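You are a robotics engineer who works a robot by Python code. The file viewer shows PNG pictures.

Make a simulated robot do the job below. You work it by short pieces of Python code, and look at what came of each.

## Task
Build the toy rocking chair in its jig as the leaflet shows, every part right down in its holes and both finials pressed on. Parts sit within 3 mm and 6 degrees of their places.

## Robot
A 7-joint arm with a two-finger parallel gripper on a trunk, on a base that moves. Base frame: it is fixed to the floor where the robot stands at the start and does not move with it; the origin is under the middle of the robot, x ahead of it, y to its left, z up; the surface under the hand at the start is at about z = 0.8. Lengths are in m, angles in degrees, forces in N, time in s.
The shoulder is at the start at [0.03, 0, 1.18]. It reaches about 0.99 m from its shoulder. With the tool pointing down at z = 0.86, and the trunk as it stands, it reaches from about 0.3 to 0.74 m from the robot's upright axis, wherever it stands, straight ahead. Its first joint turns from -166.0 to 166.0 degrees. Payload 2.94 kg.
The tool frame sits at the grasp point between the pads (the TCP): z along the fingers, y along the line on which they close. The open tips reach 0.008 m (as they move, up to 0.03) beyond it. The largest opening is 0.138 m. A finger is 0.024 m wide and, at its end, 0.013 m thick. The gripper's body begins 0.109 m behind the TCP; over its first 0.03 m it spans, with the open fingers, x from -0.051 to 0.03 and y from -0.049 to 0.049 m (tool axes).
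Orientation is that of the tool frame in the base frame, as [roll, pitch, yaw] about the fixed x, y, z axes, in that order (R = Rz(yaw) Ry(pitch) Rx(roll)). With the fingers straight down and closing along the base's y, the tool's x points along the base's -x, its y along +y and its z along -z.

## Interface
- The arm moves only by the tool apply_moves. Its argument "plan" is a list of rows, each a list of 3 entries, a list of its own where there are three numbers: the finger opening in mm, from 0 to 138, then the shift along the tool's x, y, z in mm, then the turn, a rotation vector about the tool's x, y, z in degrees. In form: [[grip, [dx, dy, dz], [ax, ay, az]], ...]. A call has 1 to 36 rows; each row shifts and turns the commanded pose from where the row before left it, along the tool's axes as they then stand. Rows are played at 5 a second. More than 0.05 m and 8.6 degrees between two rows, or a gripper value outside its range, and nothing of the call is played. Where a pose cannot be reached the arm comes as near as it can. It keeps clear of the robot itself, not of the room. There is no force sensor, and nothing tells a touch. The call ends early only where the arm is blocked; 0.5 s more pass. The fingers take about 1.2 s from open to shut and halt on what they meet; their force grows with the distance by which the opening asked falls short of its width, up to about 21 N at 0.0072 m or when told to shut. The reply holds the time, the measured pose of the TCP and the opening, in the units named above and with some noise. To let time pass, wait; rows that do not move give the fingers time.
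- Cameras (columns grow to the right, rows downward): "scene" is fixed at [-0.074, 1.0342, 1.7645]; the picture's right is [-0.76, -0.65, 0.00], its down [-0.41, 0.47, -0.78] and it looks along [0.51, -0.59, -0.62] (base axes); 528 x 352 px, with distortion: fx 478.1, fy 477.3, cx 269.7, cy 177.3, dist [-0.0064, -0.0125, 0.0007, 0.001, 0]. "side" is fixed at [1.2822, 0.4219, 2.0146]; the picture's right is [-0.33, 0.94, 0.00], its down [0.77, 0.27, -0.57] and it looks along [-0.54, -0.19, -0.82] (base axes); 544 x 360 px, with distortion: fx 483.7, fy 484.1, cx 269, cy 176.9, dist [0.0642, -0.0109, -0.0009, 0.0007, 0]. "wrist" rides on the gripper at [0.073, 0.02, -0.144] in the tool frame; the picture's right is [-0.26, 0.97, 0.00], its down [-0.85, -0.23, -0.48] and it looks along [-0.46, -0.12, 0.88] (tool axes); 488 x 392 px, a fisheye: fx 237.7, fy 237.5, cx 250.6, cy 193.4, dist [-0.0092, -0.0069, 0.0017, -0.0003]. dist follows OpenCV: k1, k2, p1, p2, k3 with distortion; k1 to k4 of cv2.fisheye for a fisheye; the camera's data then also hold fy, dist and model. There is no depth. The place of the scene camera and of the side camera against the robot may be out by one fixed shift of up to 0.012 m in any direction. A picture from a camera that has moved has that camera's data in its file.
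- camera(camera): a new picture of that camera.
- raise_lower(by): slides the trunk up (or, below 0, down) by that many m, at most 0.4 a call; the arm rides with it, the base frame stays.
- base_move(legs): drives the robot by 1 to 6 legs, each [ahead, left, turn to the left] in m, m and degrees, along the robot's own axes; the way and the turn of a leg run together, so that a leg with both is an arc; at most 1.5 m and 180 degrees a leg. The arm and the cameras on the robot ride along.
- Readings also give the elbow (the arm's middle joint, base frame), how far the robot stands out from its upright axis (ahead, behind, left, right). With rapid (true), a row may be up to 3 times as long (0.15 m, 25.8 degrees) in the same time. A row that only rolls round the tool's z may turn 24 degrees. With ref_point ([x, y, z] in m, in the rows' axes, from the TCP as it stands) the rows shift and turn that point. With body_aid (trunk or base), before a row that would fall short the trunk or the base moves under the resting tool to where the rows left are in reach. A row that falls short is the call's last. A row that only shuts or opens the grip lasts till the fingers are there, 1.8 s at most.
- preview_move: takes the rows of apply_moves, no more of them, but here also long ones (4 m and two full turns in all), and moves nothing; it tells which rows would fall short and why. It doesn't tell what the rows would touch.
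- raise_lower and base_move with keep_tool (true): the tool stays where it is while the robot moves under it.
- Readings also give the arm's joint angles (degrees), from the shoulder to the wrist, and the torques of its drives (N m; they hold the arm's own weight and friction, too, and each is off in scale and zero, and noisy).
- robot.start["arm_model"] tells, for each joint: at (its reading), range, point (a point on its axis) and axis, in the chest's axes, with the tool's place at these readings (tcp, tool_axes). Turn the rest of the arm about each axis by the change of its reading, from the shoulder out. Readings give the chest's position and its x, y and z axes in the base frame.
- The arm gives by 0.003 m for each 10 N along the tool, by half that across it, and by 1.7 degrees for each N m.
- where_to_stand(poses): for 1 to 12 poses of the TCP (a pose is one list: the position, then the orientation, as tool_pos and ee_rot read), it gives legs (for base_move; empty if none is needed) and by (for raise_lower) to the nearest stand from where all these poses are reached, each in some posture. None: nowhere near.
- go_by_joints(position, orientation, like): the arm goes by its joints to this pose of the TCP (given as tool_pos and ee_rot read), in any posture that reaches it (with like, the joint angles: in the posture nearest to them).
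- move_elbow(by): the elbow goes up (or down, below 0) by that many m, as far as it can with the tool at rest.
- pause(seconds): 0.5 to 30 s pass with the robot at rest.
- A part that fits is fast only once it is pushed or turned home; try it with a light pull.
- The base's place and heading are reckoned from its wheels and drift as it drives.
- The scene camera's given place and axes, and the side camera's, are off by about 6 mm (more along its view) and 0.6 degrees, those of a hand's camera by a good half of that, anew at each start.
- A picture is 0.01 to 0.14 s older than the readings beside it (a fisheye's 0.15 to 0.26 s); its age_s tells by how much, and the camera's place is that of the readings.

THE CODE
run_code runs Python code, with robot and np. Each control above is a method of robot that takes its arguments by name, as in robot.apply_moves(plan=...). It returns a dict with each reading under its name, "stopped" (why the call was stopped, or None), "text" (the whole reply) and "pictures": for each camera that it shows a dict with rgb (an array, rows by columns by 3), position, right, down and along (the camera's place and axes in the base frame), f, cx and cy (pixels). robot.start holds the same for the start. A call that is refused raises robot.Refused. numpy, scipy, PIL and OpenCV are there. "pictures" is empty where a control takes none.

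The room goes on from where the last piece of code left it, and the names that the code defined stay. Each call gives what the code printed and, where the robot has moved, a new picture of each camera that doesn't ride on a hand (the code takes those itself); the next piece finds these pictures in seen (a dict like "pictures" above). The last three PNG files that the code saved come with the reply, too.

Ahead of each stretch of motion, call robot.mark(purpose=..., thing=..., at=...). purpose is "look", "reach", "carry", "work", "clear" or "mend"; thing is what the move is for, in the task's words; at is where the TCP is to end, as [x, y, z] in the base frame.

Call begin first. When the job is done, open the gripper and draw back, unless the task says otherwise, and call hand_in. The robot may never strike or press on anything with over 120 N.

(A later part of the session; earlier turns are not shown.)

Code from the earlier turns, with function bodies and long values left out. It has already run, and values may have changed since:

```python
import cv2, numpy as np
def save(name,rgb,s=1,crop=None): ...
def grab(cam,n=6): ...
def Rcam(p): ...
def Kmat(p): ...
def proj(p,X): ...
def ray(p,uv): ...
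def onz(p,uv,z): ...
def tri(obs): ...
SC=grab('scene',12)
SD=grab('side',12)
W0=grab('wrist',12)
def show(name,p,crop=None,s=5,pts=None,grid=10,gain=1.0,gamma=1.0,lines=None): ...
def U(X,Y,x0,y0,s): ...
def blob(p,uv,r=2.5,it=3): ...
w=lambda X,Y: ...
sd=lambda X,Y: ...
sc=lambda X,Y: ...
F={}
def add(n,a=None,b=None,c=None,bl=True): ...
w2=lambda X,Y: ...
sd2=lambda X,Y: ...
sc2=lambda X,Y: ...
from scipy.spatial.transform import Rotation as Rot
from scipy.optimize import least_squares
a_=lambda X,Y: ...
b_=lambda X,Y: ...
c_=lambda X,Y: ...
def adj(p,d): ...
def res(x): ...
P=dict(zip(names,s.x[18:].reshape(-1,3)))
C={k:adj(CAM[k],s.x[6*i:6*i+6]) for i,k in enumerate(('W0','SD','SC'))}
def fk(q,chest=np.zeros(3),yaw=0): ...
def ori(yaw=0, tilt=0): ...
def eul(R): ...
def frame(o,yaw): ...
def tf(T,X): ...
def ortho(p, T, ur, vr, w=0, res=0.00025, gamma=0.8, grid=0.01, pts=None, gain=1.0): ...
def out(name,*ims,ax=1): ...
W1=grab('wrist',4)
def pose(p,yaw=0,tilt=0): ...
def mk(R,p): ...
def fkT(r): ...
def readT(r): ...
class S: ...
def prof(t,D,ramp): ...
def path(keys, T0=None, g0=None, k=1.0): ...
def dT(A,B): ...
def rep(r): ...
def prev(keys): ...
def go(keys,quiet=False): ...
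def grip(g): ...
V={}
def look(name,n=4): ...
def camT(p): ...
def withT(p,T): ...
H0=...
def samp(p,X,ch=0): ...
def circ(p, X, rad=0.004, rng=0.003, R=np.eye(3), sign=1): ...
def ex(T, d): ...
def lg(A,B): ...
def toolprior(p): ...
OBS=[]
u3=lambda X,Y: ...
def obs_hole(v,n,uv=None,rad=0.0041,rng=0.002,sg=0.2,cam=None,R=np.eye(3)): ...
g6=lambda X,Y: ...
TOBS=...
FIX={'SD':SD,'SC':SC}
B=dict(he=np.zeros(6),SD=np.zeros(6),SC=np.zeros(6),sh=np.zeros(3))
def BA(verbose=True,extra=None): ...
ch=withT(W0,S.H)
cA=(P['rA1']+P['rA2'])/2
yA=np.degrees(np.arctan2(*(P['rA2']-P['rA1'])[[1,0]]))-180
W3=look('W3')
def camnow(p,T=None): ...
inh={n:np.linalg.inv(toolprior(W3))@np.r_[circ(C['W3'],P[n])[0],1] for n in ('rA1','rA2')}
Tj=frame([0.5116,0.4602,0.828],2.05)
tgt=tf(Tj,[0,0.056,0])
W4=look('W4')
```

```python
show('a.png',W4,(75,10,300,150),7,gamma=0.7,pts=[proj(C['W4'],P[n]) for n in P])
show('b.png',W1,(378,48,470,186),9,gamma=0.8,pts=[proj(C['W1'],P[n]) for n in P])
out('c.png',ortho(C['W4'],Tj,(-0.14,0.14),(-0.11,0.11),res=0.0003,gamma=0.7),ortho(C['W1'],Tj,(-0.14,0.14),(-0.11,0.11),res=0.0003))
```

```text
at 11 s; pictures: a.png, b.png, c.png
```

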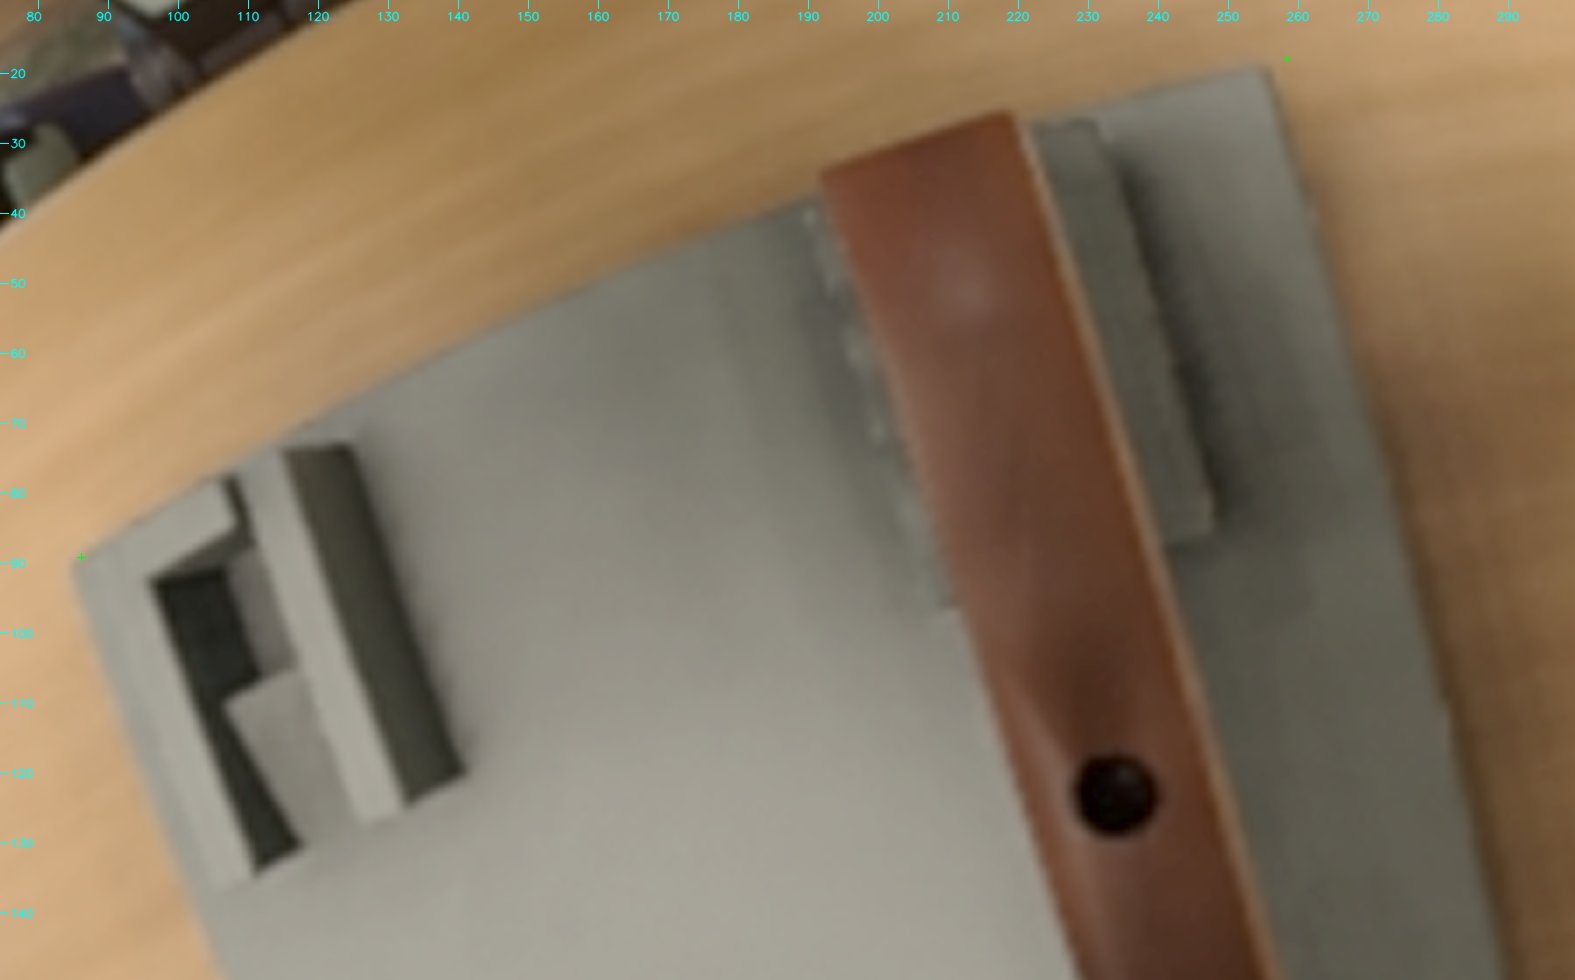

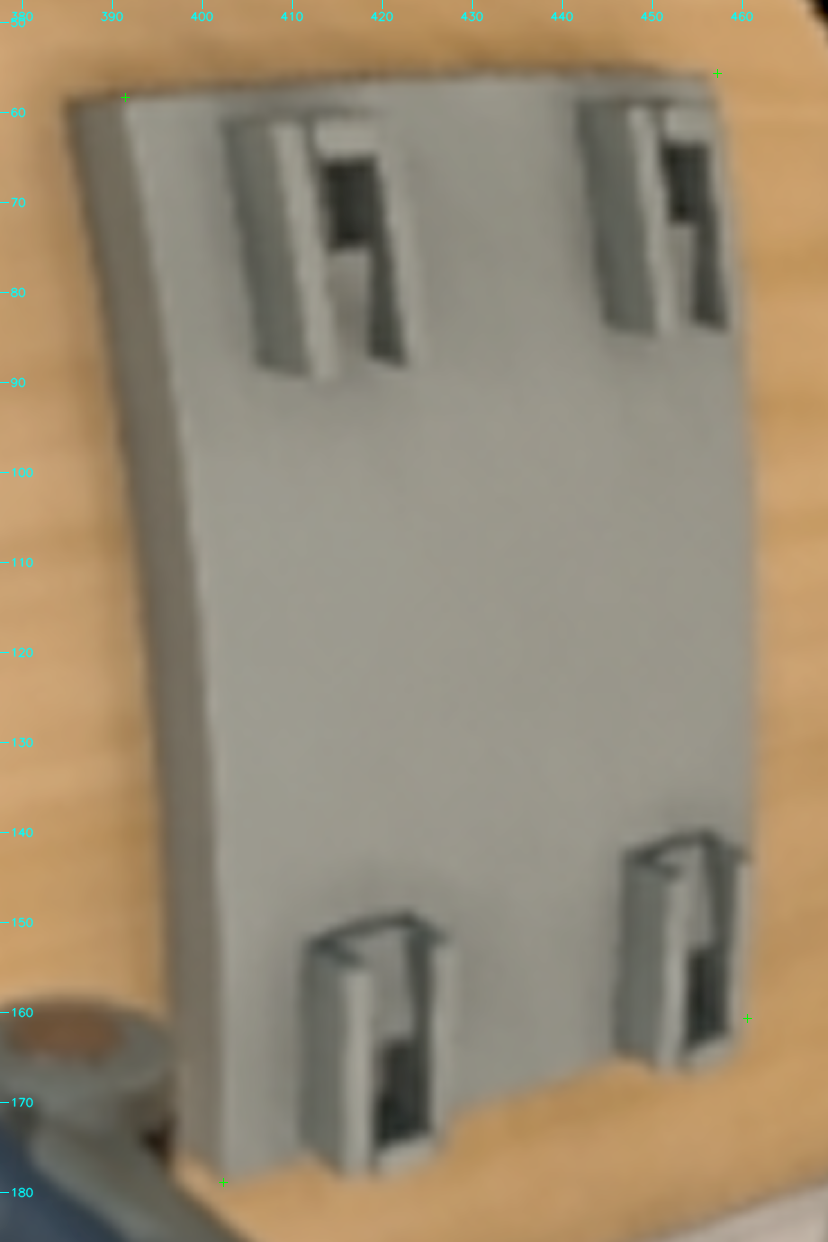

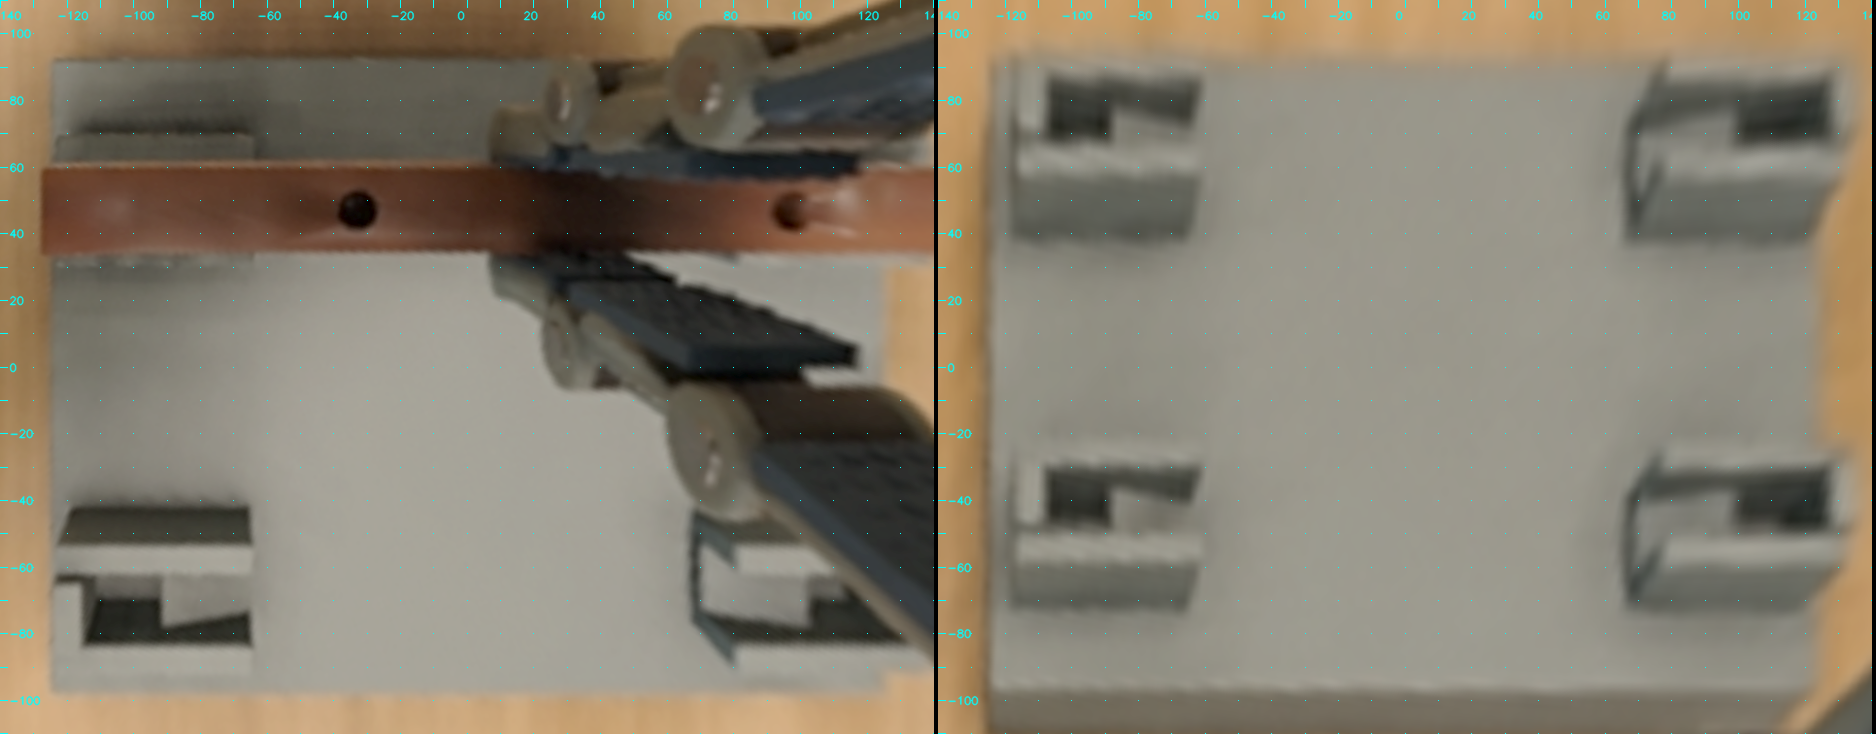

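```python
a7=lambda X,Y:U(X,Y,75,10,7); b9=lambda X,Y:U(X,Y,378,48,9)
OBS+= [('W4','j_nr',a7(70,565),0.5),('W4','j_nl',a7(1267,64),0.4),('W1','j_nr',b9(124,98),0.5),('W1','j_nl',b9(712,76),0.6),('W1','j_fr',b9(226,1183),0.6)]
def jigc(g):
    a,b,c,d=g('j_nr'),g('j_nl'),g('j_fl'),g('j_fr')
    return np.r_[(a+c-b-d)/0.0002,(a[2]-b[2])/0.0002,(a[2]-d[2])/0.0002,(np.dot(b-a,d-a)/0.25)/0.0002]
BA(extra=jigc)
J=np.array([P[k] for k in('j_nr','j_nl','j_fl','j_fr')]);print(J,J.mean(0),np.linalg.norm(J[1]-J[0]),np.linalg.norm(J[3]-J[0]),np.degrees(np.arctan2(*(J[3]-J[0])[[1,0]])))
def vert(c,top,ztop,bot):
    X=onz(c,top,ztop);v=ray(c,bot);t=np.dot(X[:2]-c['position'][:2],v[:2])/np.dot(v[:2],v[:2]);return X,c['position']+t*v
print(vert(C['W3'],u3(1331,576),0.8318,u3(1288,537)),vert(C['W2'],u3(1226,506),0.8318,u3(1196,481)))
print(vert(C['W1'],b9(124,98),J[0,2],b9(66,101)),vert(C['SC'],sc2(692,826),J[0,2],sc2(691,880)))
Tj=frame(J.mean(0),np.degrees(np.arctan2(*(J[3]-J[0])[[1,0]])))
out('c.png',ortho(C['W4'],Tj,(-0.135,0.135),(-0.105,0.105),res=0.0002,gamma=0.7))
print(np.linalg.inv(Tj)@V['W4']['T'],tf(np.linalg.inv(Tj),C['W4']['position']))
```

```text
cost 42.1 he [ 0.34 -0.58 -0.78  0.27 -0.21 -0.15] +- [0.56 0.47 2.39 0.11 0.13 0.13] sh [-0.78  0.64 -0.09]
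SD [-4.12 -6.39 -2.77  0.03 -0.36 -0.2 ] SC [  1.91 -10.04  -3.15  -0.03   0.01   0.21] e {'W0': np.float64(5.6), 'W2': np.float64(27.5)}
W1 dev [-0.38 -0.24 -0.08 -0.01  0.02 -0.13] T-cmd [-0.15 -0.14 -0.    0.01 -0.06 -0.13]
W2 dev [ 0.5   0.19  0.12 -0.02 -0.02  0.42] T-cmd [ 0.25 -0.02 -1.11 -0.06  0.19  0.27]
W0 dev [-0.03  0.03 -0.   -0.    0.01 -0.02] T-cmd [-0.61  0.2   0.72 -0.03 -0.03 -0.11]
W3 dev [-0.04 -0.14  0.09 -0.01  0.03 -0.  ] T-cmd [-0.37 -0.85 -0.63 -0.01 -0.14  0.02]
W4 dev [-0.    0.26 -0.08  0.02 -0.   -0.01] T-cmd [ 0.6  -0.19  0.79  0.01 -0.13 -0.1 ]
  off W0 rB2 [-0.53  0.36]
  off W1 rB2 [-0.8   0.34]
[[0.3909 0.3595 0.8291]
 [0.3843 0.5486 0.8291]
 [0.6323 0.5573 0.8291]
 [0.6389 0.3682 0.8291]] [0.5116 0.4584 0.8291] 0.18918993938984138 0.24817903413010794 2.0078125434362475
(array([0.6382, 0.0534, 0.8318]), array([0.6388, 0.0542, 0.8047])) (array([0.6363, 0.0545, 0.8318]), array([0.6367, 0.055 , 0.8067]))
(array([0.3907, 0.3595, 0.8291]), array([0.3912, 0.3595, 0.8053])) (array([0.3844, 0.5483, 0.8291]), array([0.3849, 0.5488, 0.803 ]))
[[-1.      0.001   0.0023  0.0006]
 [ 0.001   1.      0.      0.0576]
 [-0.0023  0.     -1.      0.0767]
 [ 0.      0.      0.      1.    ]] [-0.073   0.077   0.2213]
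at 11 s; pictures: c.png
```

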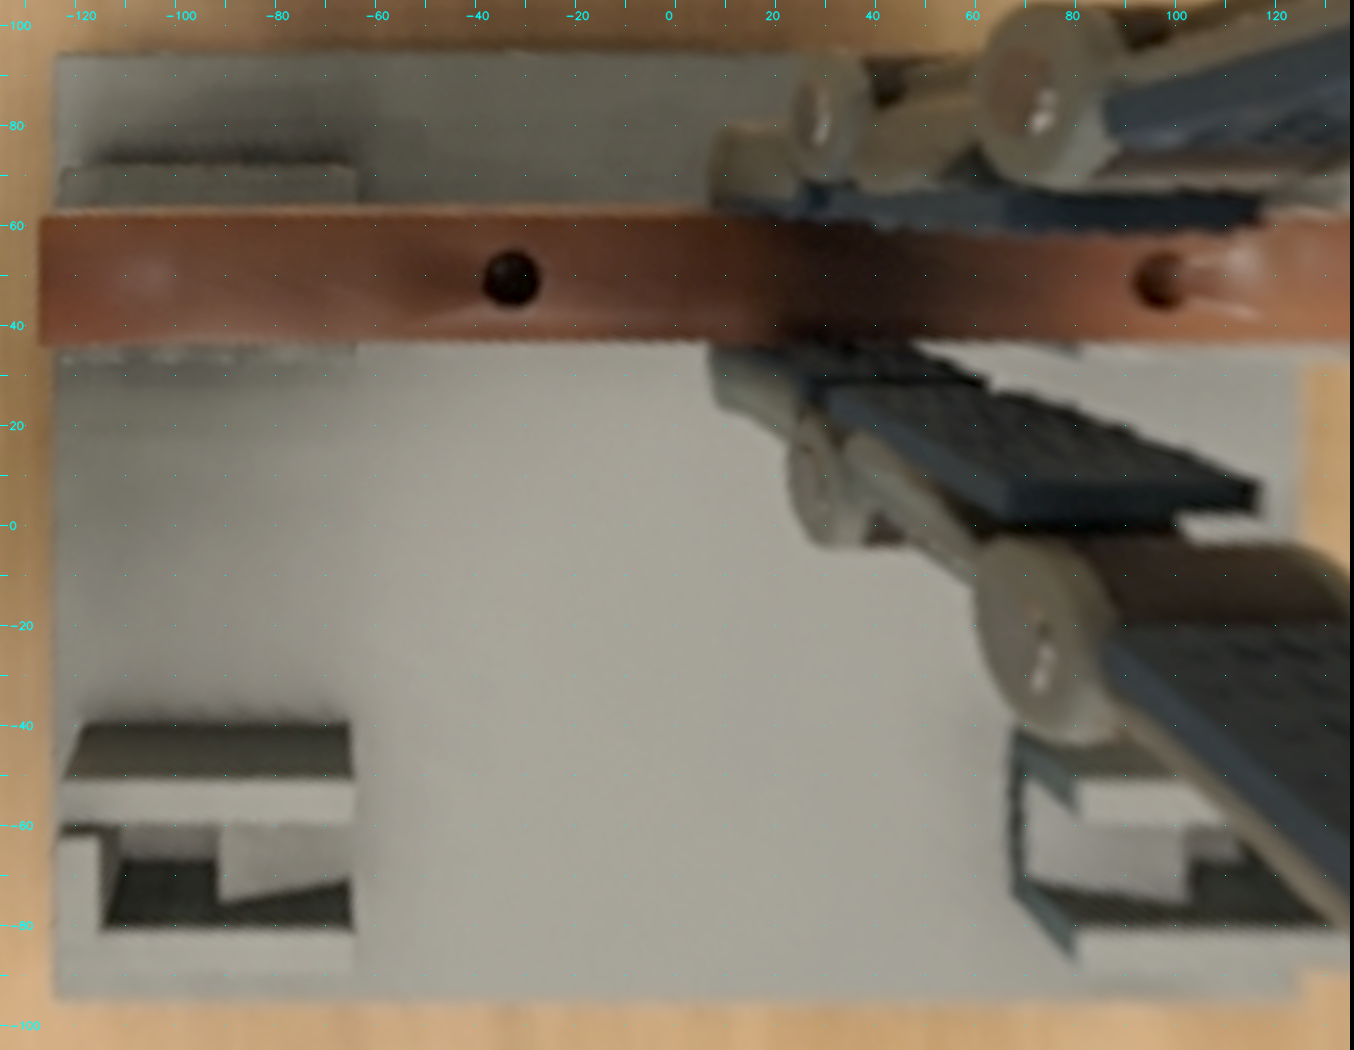

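```python
def shifted(T,d): 
    T=T.copy();T[:3,3]+=d;return T
d=Tj[:3,:3]@np.array([-0.0002,-0.0026,0])
T1=shifted(S.cmd,d+[0,0,-0.012]);T2=T1.copy();T2[2,3]=0.8655
robot.mark(purpose='carry',thing='rocker',at=list(T2[:3,3]))
go([dict(T=T1,v=0.05,ramp=0.3),dict(T=T2,v=0.035,ov=0.3,ramp=0.4)])
W5=look('W5');C['W5']=camnow(W5)
show('a.png',W5,None,3,pts=[proj(C['W5'],P[n]) for n in P],grid=20,gamma=0.7)
sc=grab('scene',3);show('b.png',sc,(170,205,315,330),8,gamma=0.7)
```

```text
t 13.2 stop None gap 0.0178 cmd [0.5095 0.5136 0.8655] read-cmd [-0.19 -0.16  0.9   0.   -0.1  -0.15] fk-cmd [-0.3  -1.11  2.14 -0.04 -0.05 -0.07]
   q [-38.2, 59.2, 7.3, 70.6, -8.2, 50.7, 45.1] tau [-1.08, -20.6, 1.08, -7.76, -0.1, -0.26, -0.11] chest [0.0219, 0.0972, 1.1799]
at 13 s; pictures: scene, side, a.png, b.png
```

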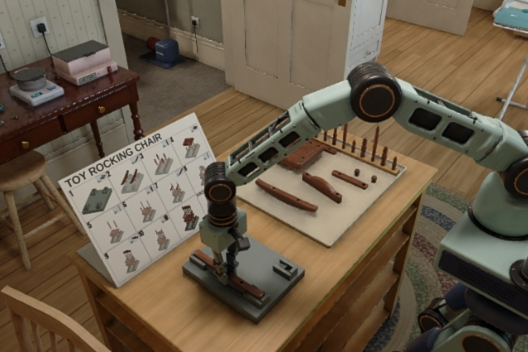

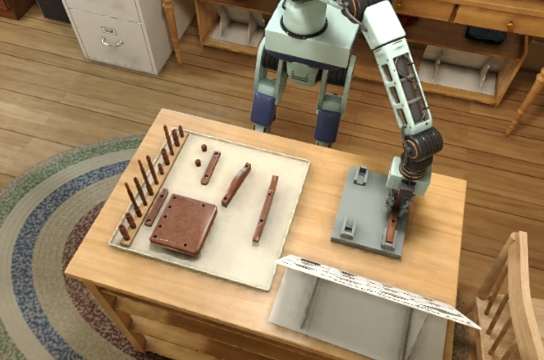

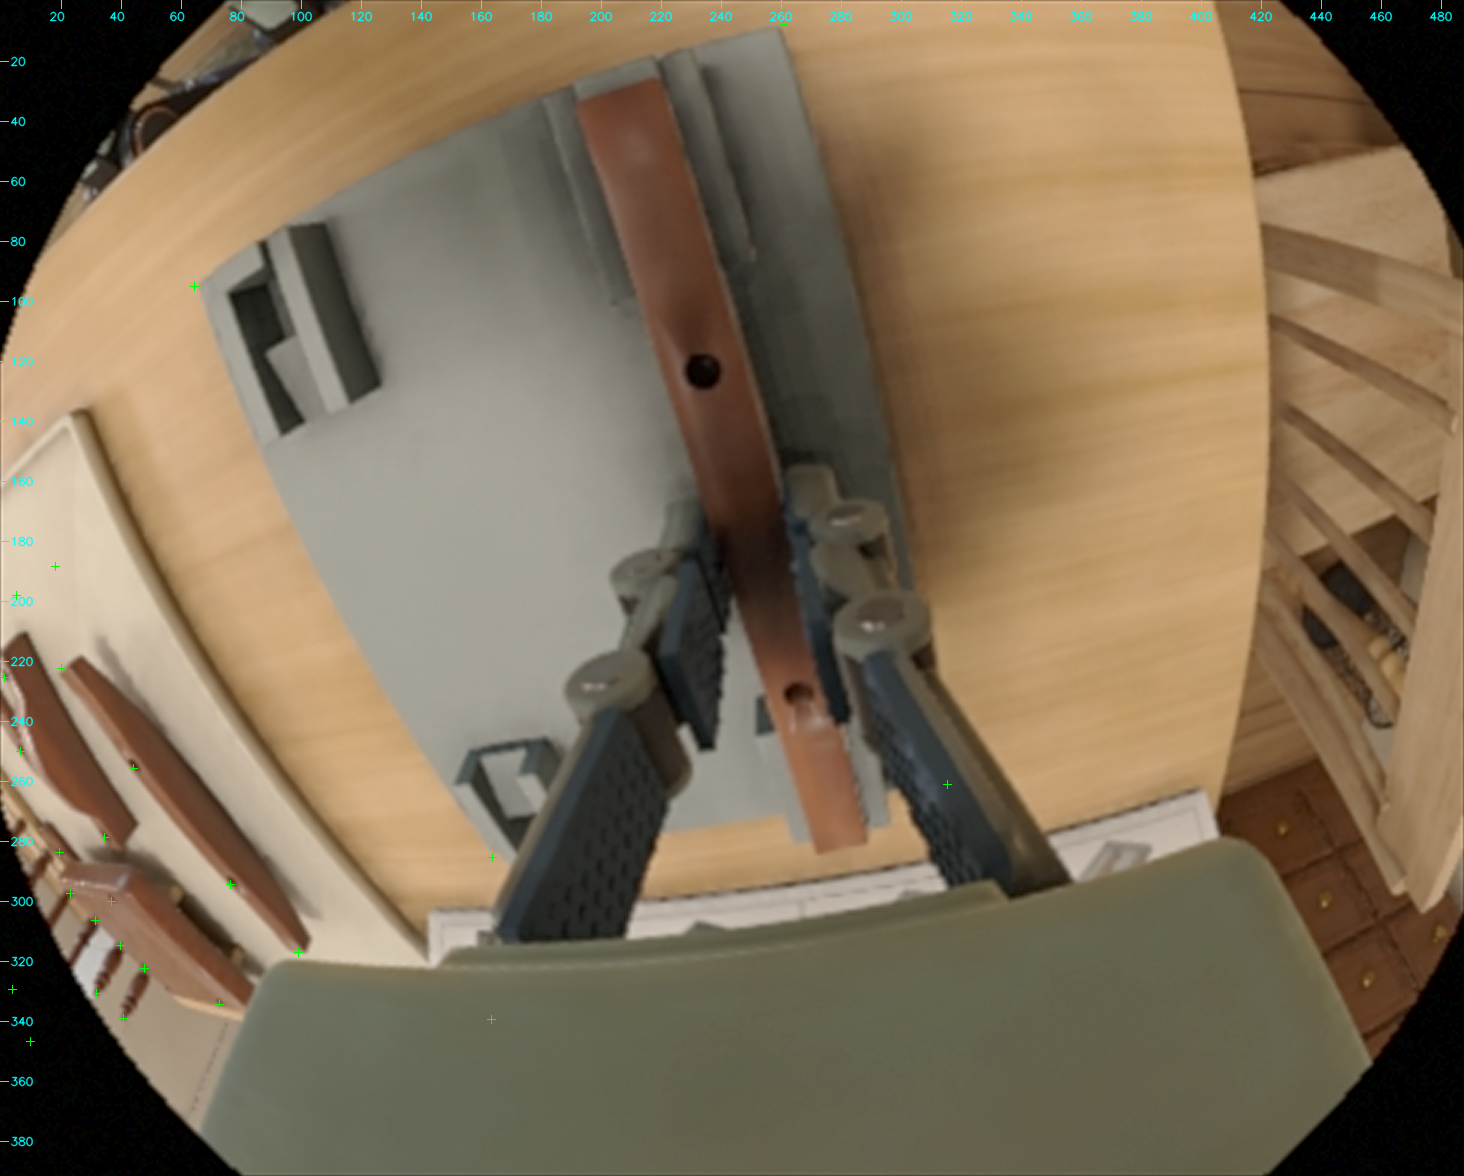

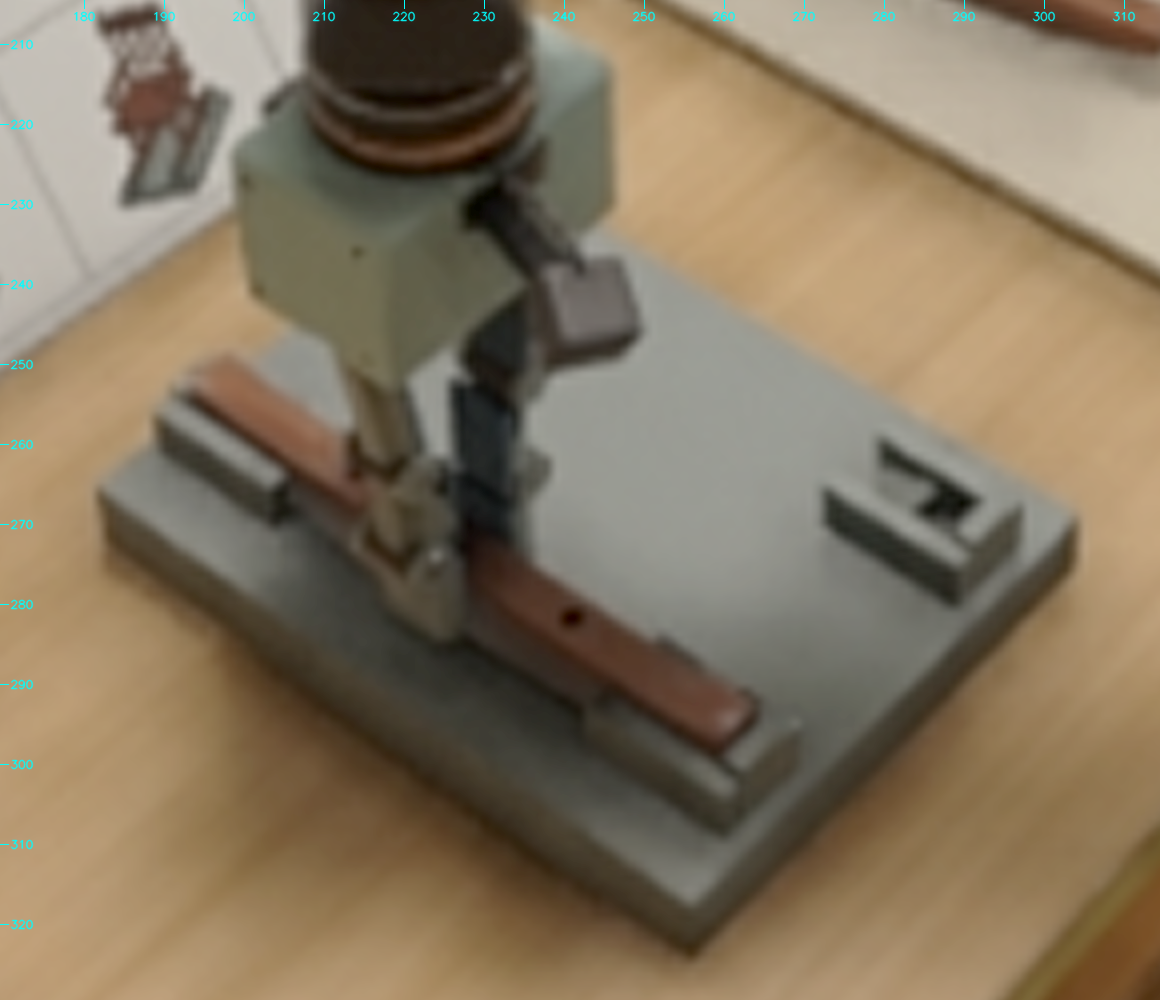

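```python
go([dict(T=shifted(S.cmd,[0,0,-0.002]),v=0.02,ramp=0.2)])
Wa=look('W5a');C['W5a']=camnow(Wa)
robot.mark(purpose='clear',thing='rocker',at=list(S.cmd[:3,3]+[0,0,0.06]))
grip(36)
Wb=look('W5b');C['W5b']=camnow(Wb)
for k in ('W5','W5a','W5b'):
    T=toolprior(V[k]);print(k,[circ(C[k],(T@inh[n])[:3])[1] for n in inh],[tf(np.linalg.inv(Tj),circ(C[k],(T@inh[n])[:3])[0]) for n in inh])
out('a.png',*[ortho(C[k],Tj,(-0.135,0.135),(0.02,0.1),w=0.02,res=0.0002,gamma=0.7) for k in ('W5a','W5b')],ax=0)
```

```text
t 13.8 stop None gap 0.0178 cmd [0.5095 0.5136 0.8635] read-cmd [-0.19 -0.16  2.9   0.   -0.1  -0.15] fk-cmd [ 0.62 -1.55  3.87 -0.01 -0.19 -0.13]
   q [-38.2, 59.3, 7.2, 70.5, -8.2, 50.6, 45.1] tau [-0.5, -17.82, 1.07, -6.78, -0.07, -0.46, -0.1] chest [0.0215, 0.0969, 1.1799]
t 14.5 stop None gap 0.0363 cmd [0.5095 0.5136 0.8635] read-cmd [ 0.21  0.04 -0.4   0.   -0.1  -0.15] fk-cmd [-0.36 -0.72  0.75 -0.   -0.14 -0.02]
   q [-38.3, 59.5, 7.2, 70.6, -8.2, 50.3, 45.1] tau [-0.23, -22.04, 1.03, -7.49, -0.11, -0.1, -0.12] chest [0.0219, 0.0972, 1.1798]
W5 [array([265.597 , 230.8111]), array([233.6743, 123.4182])] [array([0.0455, 0.0543, 0.0277]), array([-0.0453,  0.0544,  0.0277])]
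W5a [array([265.5475, 230.8199]), array([233.5978, 123.3736])] [array([0.0457, 0.0542, 0.0277]), array([-0.0452,  0.0542,  0.0275])]
W5b [array([265.6226, 233.809 ]), array([233.237 , 124.7128])] [array([0.0487, 0.0543, 0.0242]), array([-0.0444,  0.0545,  0.0241])]
at 14 s; pictures: scene, side, a.png
```

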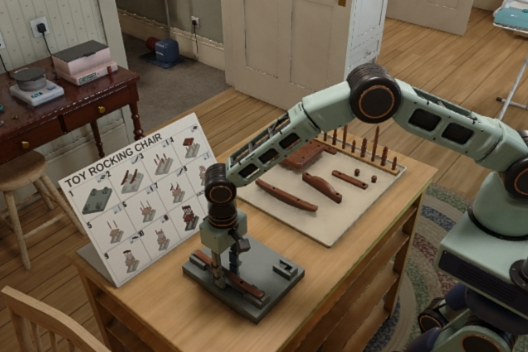

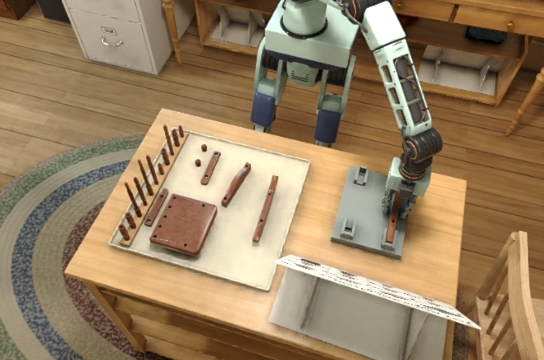

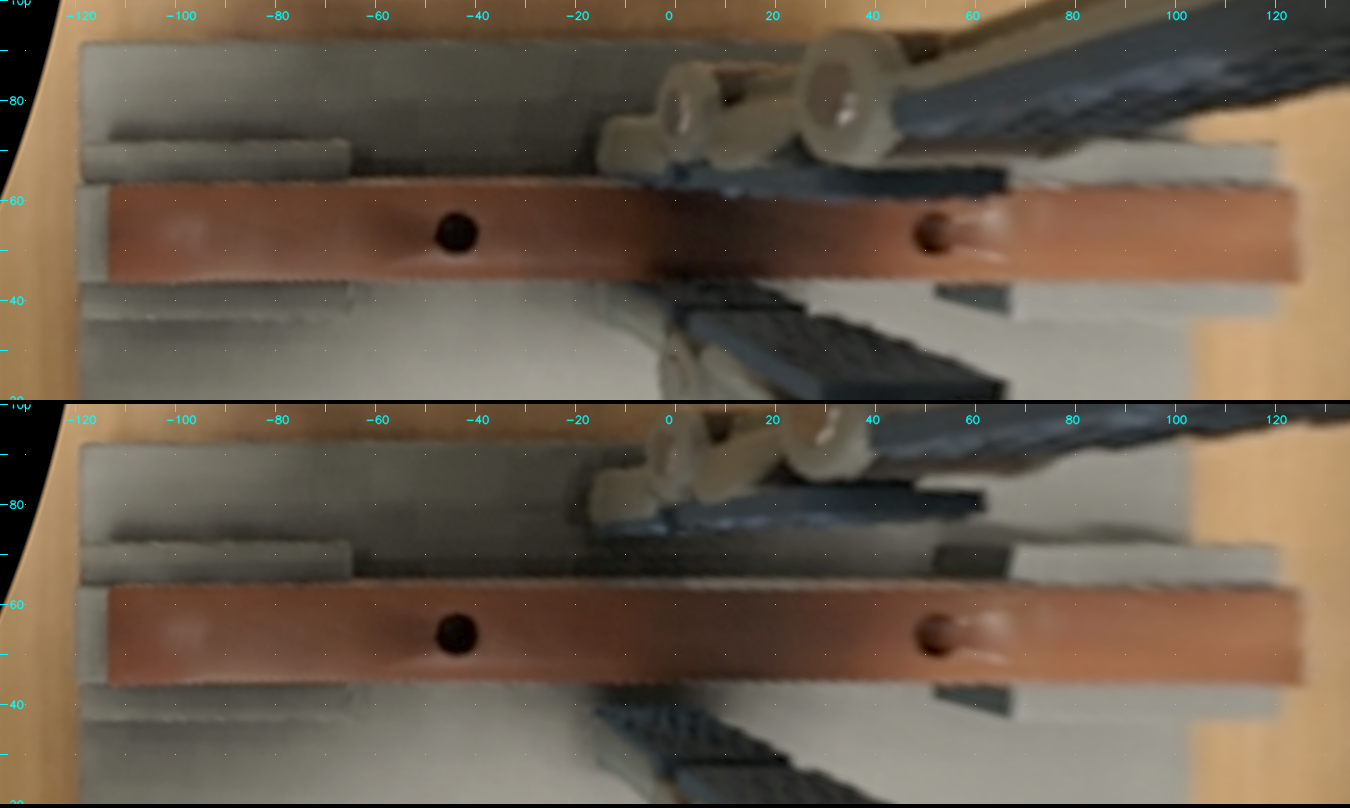

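```python
cB=(P['rB1']+P['rB2'])/2;yB=np.degrees(np.arctan2(*(P['rB2']-P['rB1'])[[1,0]]));print(cB,yB)
robot.mark(purpose='reach',thing='rocker',at=[cB[0],cB[1],0.843])
go([dict(T=shifted(S.cmd,[0,0,0.055]),v=0.15),dict(T=pose([cB[0],cB[1],0.9185],yB,0),ov=0.5),dict(T=pose([cB[0],cB[1],0.843],yB,0),v=0.12,ov=0.5)])
W6=look('W6');C['W6']=camnow(W6)
for n in ('rB1','rB2','rail1','rail2','a1s'): print(n,obs_hole('W6',n,sg=0.25 if n[0]=='r' else 0.4)[0]-proj(C['W6'],P[n]))
print([tf(np.linalg.inv(toolprior(W6)),circ(C['W6'],P[n])[0]) for n in ('rB1','rB2')])
show('a.png',W6,None,3,pts=[proj(C['W6'],P[n]) for n in P],grid=20,gamma=0.8)
```

```text
[0.6117 0.169  0.8338] 4.540016674788563
t 17.9 stop None gap 0.0363 cmd [0.6117 0.169  0.843 ] read-cmd [ 0.51 -1.21 -0.5  -0.11  0.09  0.16] fk-cmd [ 1.53  0.22  0.1  -0.14  0.03  0.25]
   q [-2.2, 54.8, 7.6, 85.4, -9.8, 40.5, 9.2] tau [-0.5, -20.77, 1.13, -6.74, -0.17, -0.11, -0.08] chest [0.0233, 0.099, 1.1798]
rB1 [2.4763 0.5391]
rB2 [1.7013 0.6204]
rail1 [1.6186 0.8427]
rail2 [1.9235 0.7724]
a1s [1.3783 0.3905]
[array([0.0444, 0.0029, 0.0098]), array([-0.0447,  0.0022,  0.0089])]
at 18 s; pictures: scene, side, a.png
```

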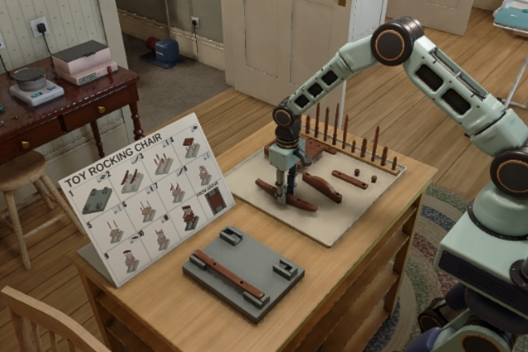

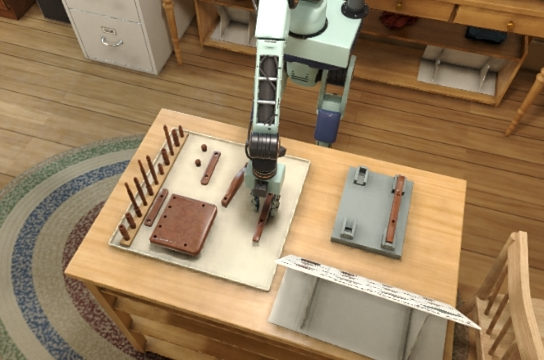

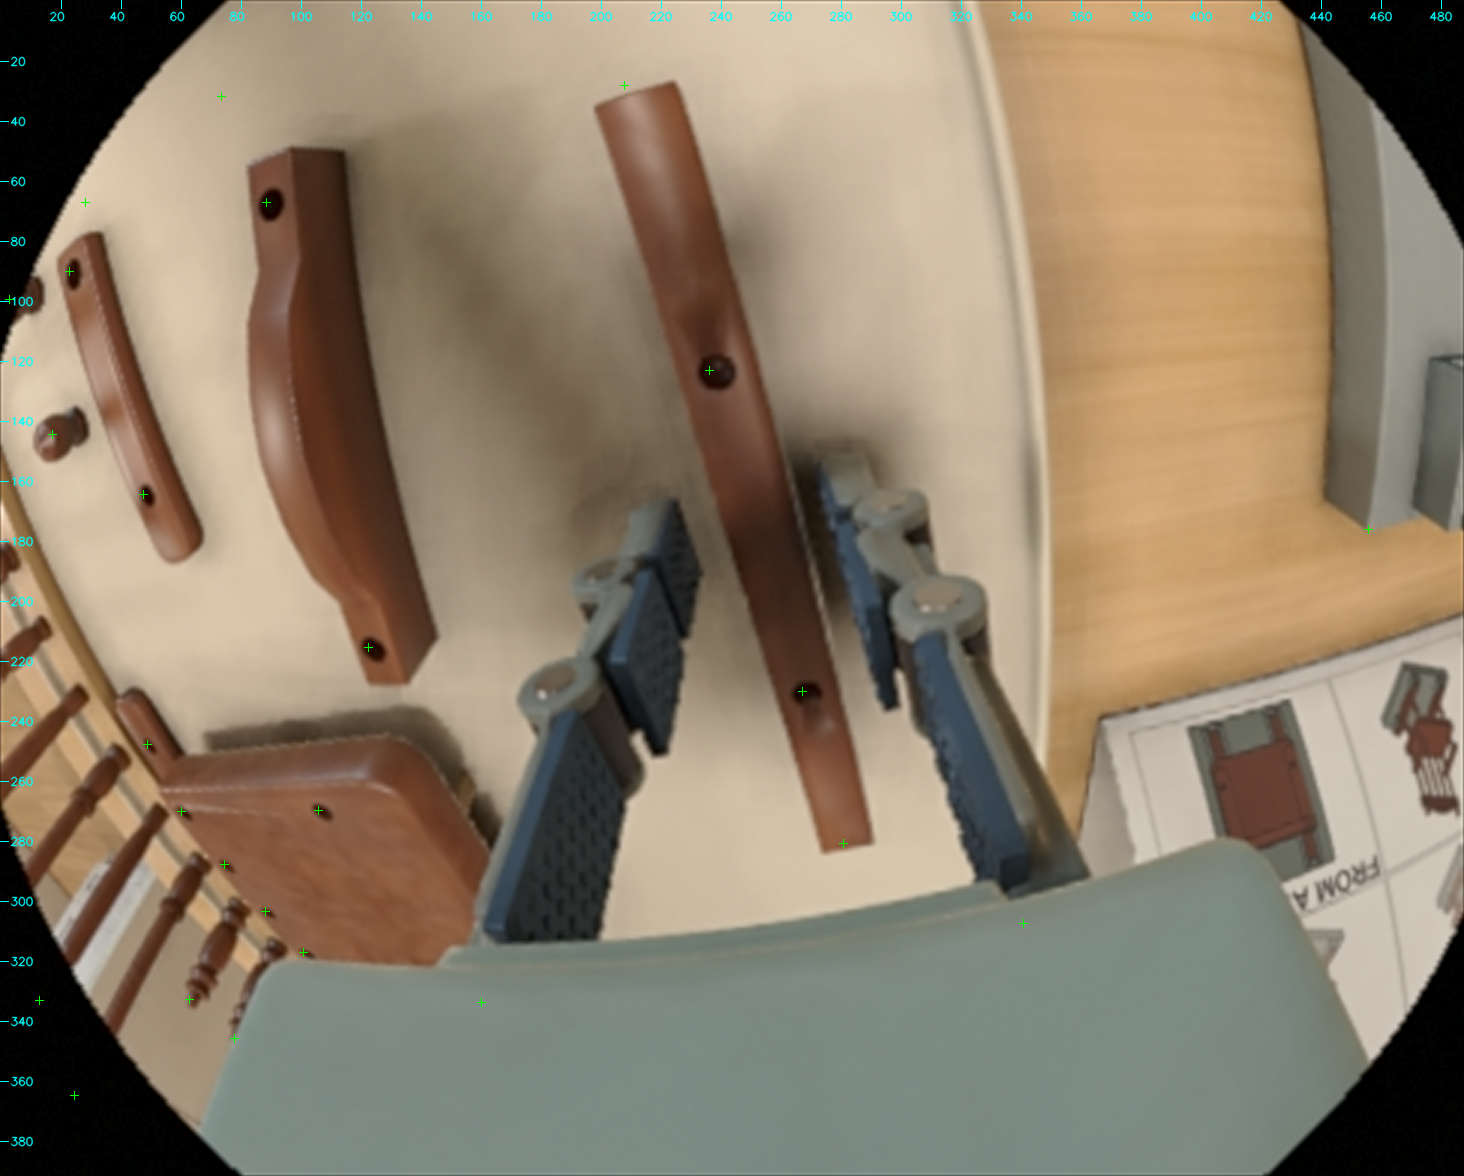

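```python
grip(0)
W7=look('W7');C['W7']=camnow(W7)
inh={n:np.r_[tf(np.linalg.inv(toolprior(W7)),circ(C['W7'],P[n],rng=0.004)[0]),1] for n in ('rB1','rB2')};print(inh)
# leaflet plane from the scene and side pictures
cs=[U(*u,40,100,6) for u in [(108,485),(925,72),(1178,625),(468,1130)]]
BR=onz(C['SC'],cs[2],0.804);BL=onz(C['SC'],cs[3],0.804);TR=tri([(C['SC'],cs[1]),(C['SD'],U(925,762,90,110,5))])[0];print(BR,BL,TR)
ex_=(BR-BL)/np.linalg.norm(BR-BL);ey_=TR-BR;ey_-=ex_*ey_.dot(ex_);ey_/=np.linalg.norm(ey_)
Tl=mk(np.array([ex_,ey_,np.cross(ex_,ey_)]).T,BR)
Wl=dict(C['W6']);Wl['rgb']=((W6['frgb']+W7['frgb'])/2).astype(np.uint8)
out('a.png',ortho(C['W6'],Tl,(-0.2,0.0),(0,0.11),res=0.00012,gamma=0.7,grid=0))
```

```text
t 18.7 stop None gap 0.0178 cmd [0.6117 0.169  0.843 ] read-cmd [ 0.51 -1.11 -0.6  -0.11  0.09  0.26] fk-cmd [ 1.63  0.22  0.1  -0.14  0.03  0.25]
   q [-2.2, 54.8, 7.6, 85.4, -9.8, 40.5, 9.2] tau [-0.05, -20.2, 1.24, -6.82, -0.13, -0.03, -0.15] chest [0.0234, 0.099, 1.1798]
{'rB1': array([ 0.0439, -0.0004,  0.0098,  1.    ]), 'rB2': array([-0.046 , -0.0002,  0.0089,  1.    ])}
[0.7154 0.2764 0.804 ] [0.7163 0.6987 0.804 ] [0.8647 0.2805 1.0673]
at 19 s; pictures: scene, side, a.png
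```

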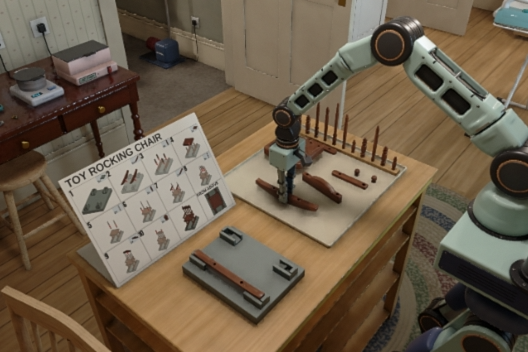

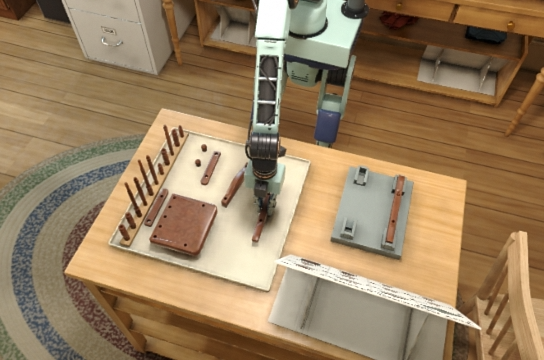

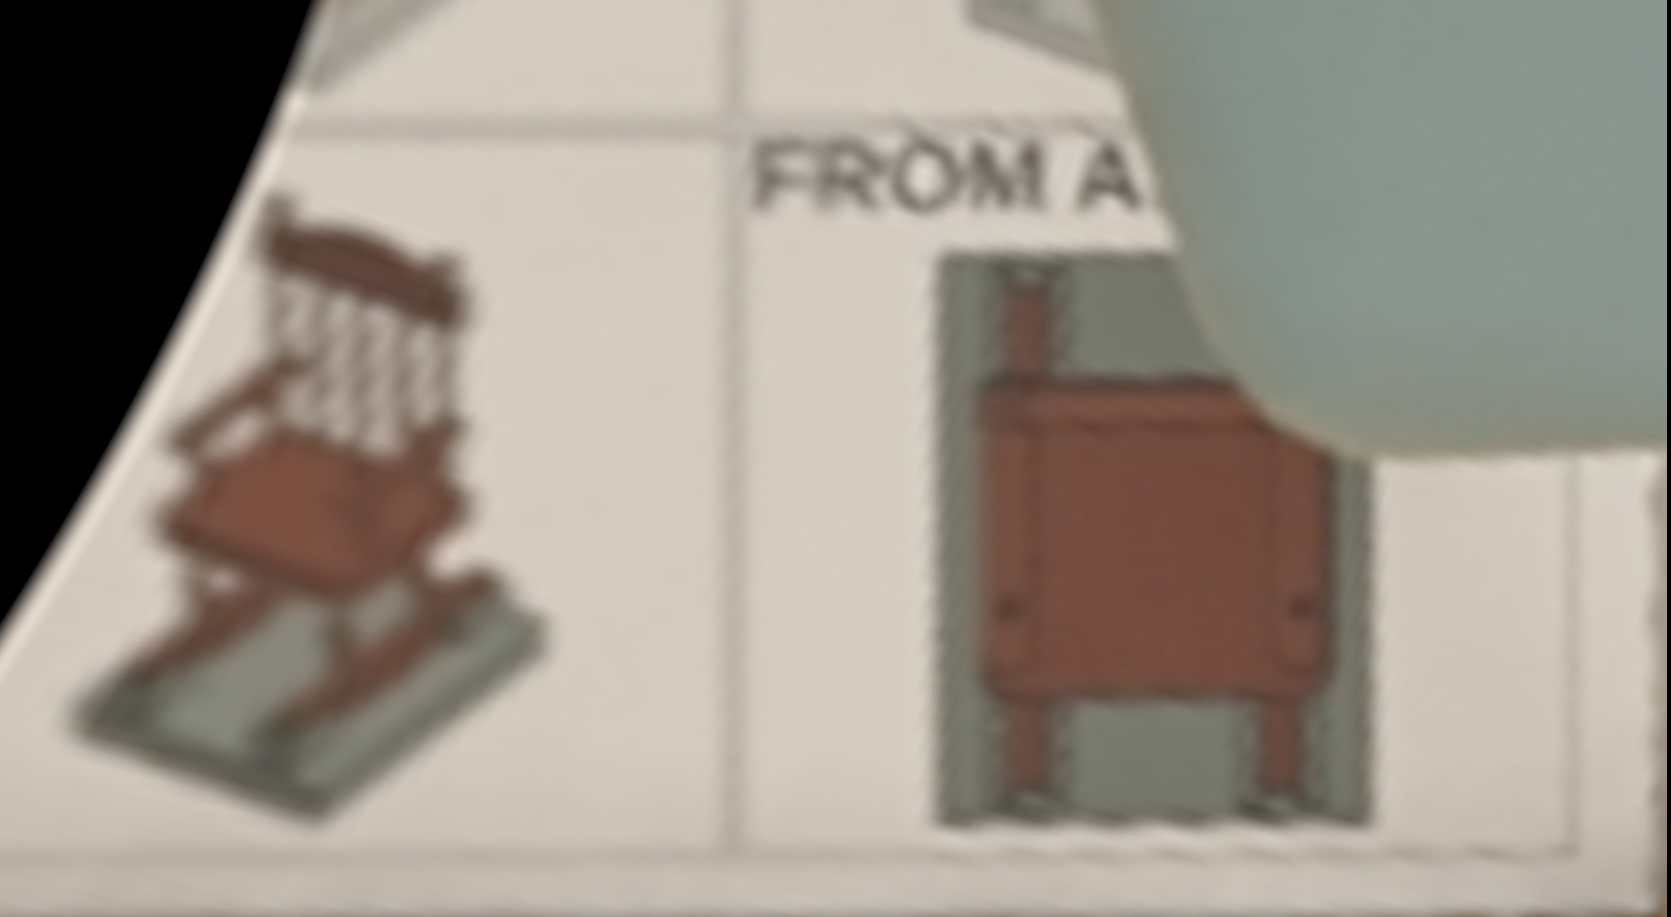

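```python
def go(keys,quiet=False,hold=1):
    rows,Ts=path(keys)
    if hold and len(rows)%36: rows=rows+[[rows[-1][0],[0,0,0],[0,0,0]]];Ts=Ts+[Ts[-1]]
    for i in range(0,len(rows),36):
        r=robot.apply_moves(plan=rows[i:i+36]);S.r=r
        S.cmd=Ts[min(i+36,len(rows))-1];S.grip=rows[min(i+36,len(rows))-1][0];S.log.append((S.cmd.copy(),{k:v for k,v in r.items() if k!='pictures'}))
        if r['stopped'] or np.linalg.norm(dT(readT(r),S.cmd)[:3])>12:
            print(r['text']);raise RuntimeError('stopped')
    if not quiet: rep(r)
    return r
Tji=np.linalg.inv(Tj)
print(tf(Tji,V['W5']['cmd'][:3,3]))
tgt=tf(Tj,[-0.0011,-0.0548,0])
robot.mark(purpose='carry',thing='rocker',at=[tgt[0],tgt[1],0.866])
go([dict(T=shifted(S.cmd,[0,0,0.075]),v=0.18),dict(T=pose([tgt[0],tgt[1],0.918],2.1,0),ov=0.55),dict(T=pose([tgt[0],tgt[1],0.893],2.1,0),v=0.1,ov=0.6)])
W8=look('W8');C['W8']=camnow(W8)
print(tf(Tji,toolprior(W8)[:3,3]),tf(Tji,C['W8']['position']))
out('c.png',ortho(C['W8'],Tj,(-0.135,0.135),(-0.105,0.105),res=0.0002,gamma=0.7))
show('a.png',W8,None,3,pts=[proj(C['W8'],P[n]) for n in P],grid=20,gamma=0.8)
```

```text
[-0.0002  0.0552  0.0364]
t 21.2 stop None gap 0.0178 cmd [0.5124 0.4036 0.893 ] read-cmd [-0.71  0.57 -0.4   0.2   0.11  0.2 ] fk-cmd [ 0.87  0.93 -0.54  0.16  0.14  0.34]
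   q [-28.6, 47.8, 7.2, 89.5, -7.5, 43.2, 36.4] tau [0.25, -20.09, 1.43, -7.05, -0.07, -0.1, -0.18] chest [0.0235, 0.099, 1.1798]
[-0.0011 -0.0548  0.0635] [-0.0743 -0.0362  0.2085]
at 21 s; pictures: scene, side, c.png, a.png
```

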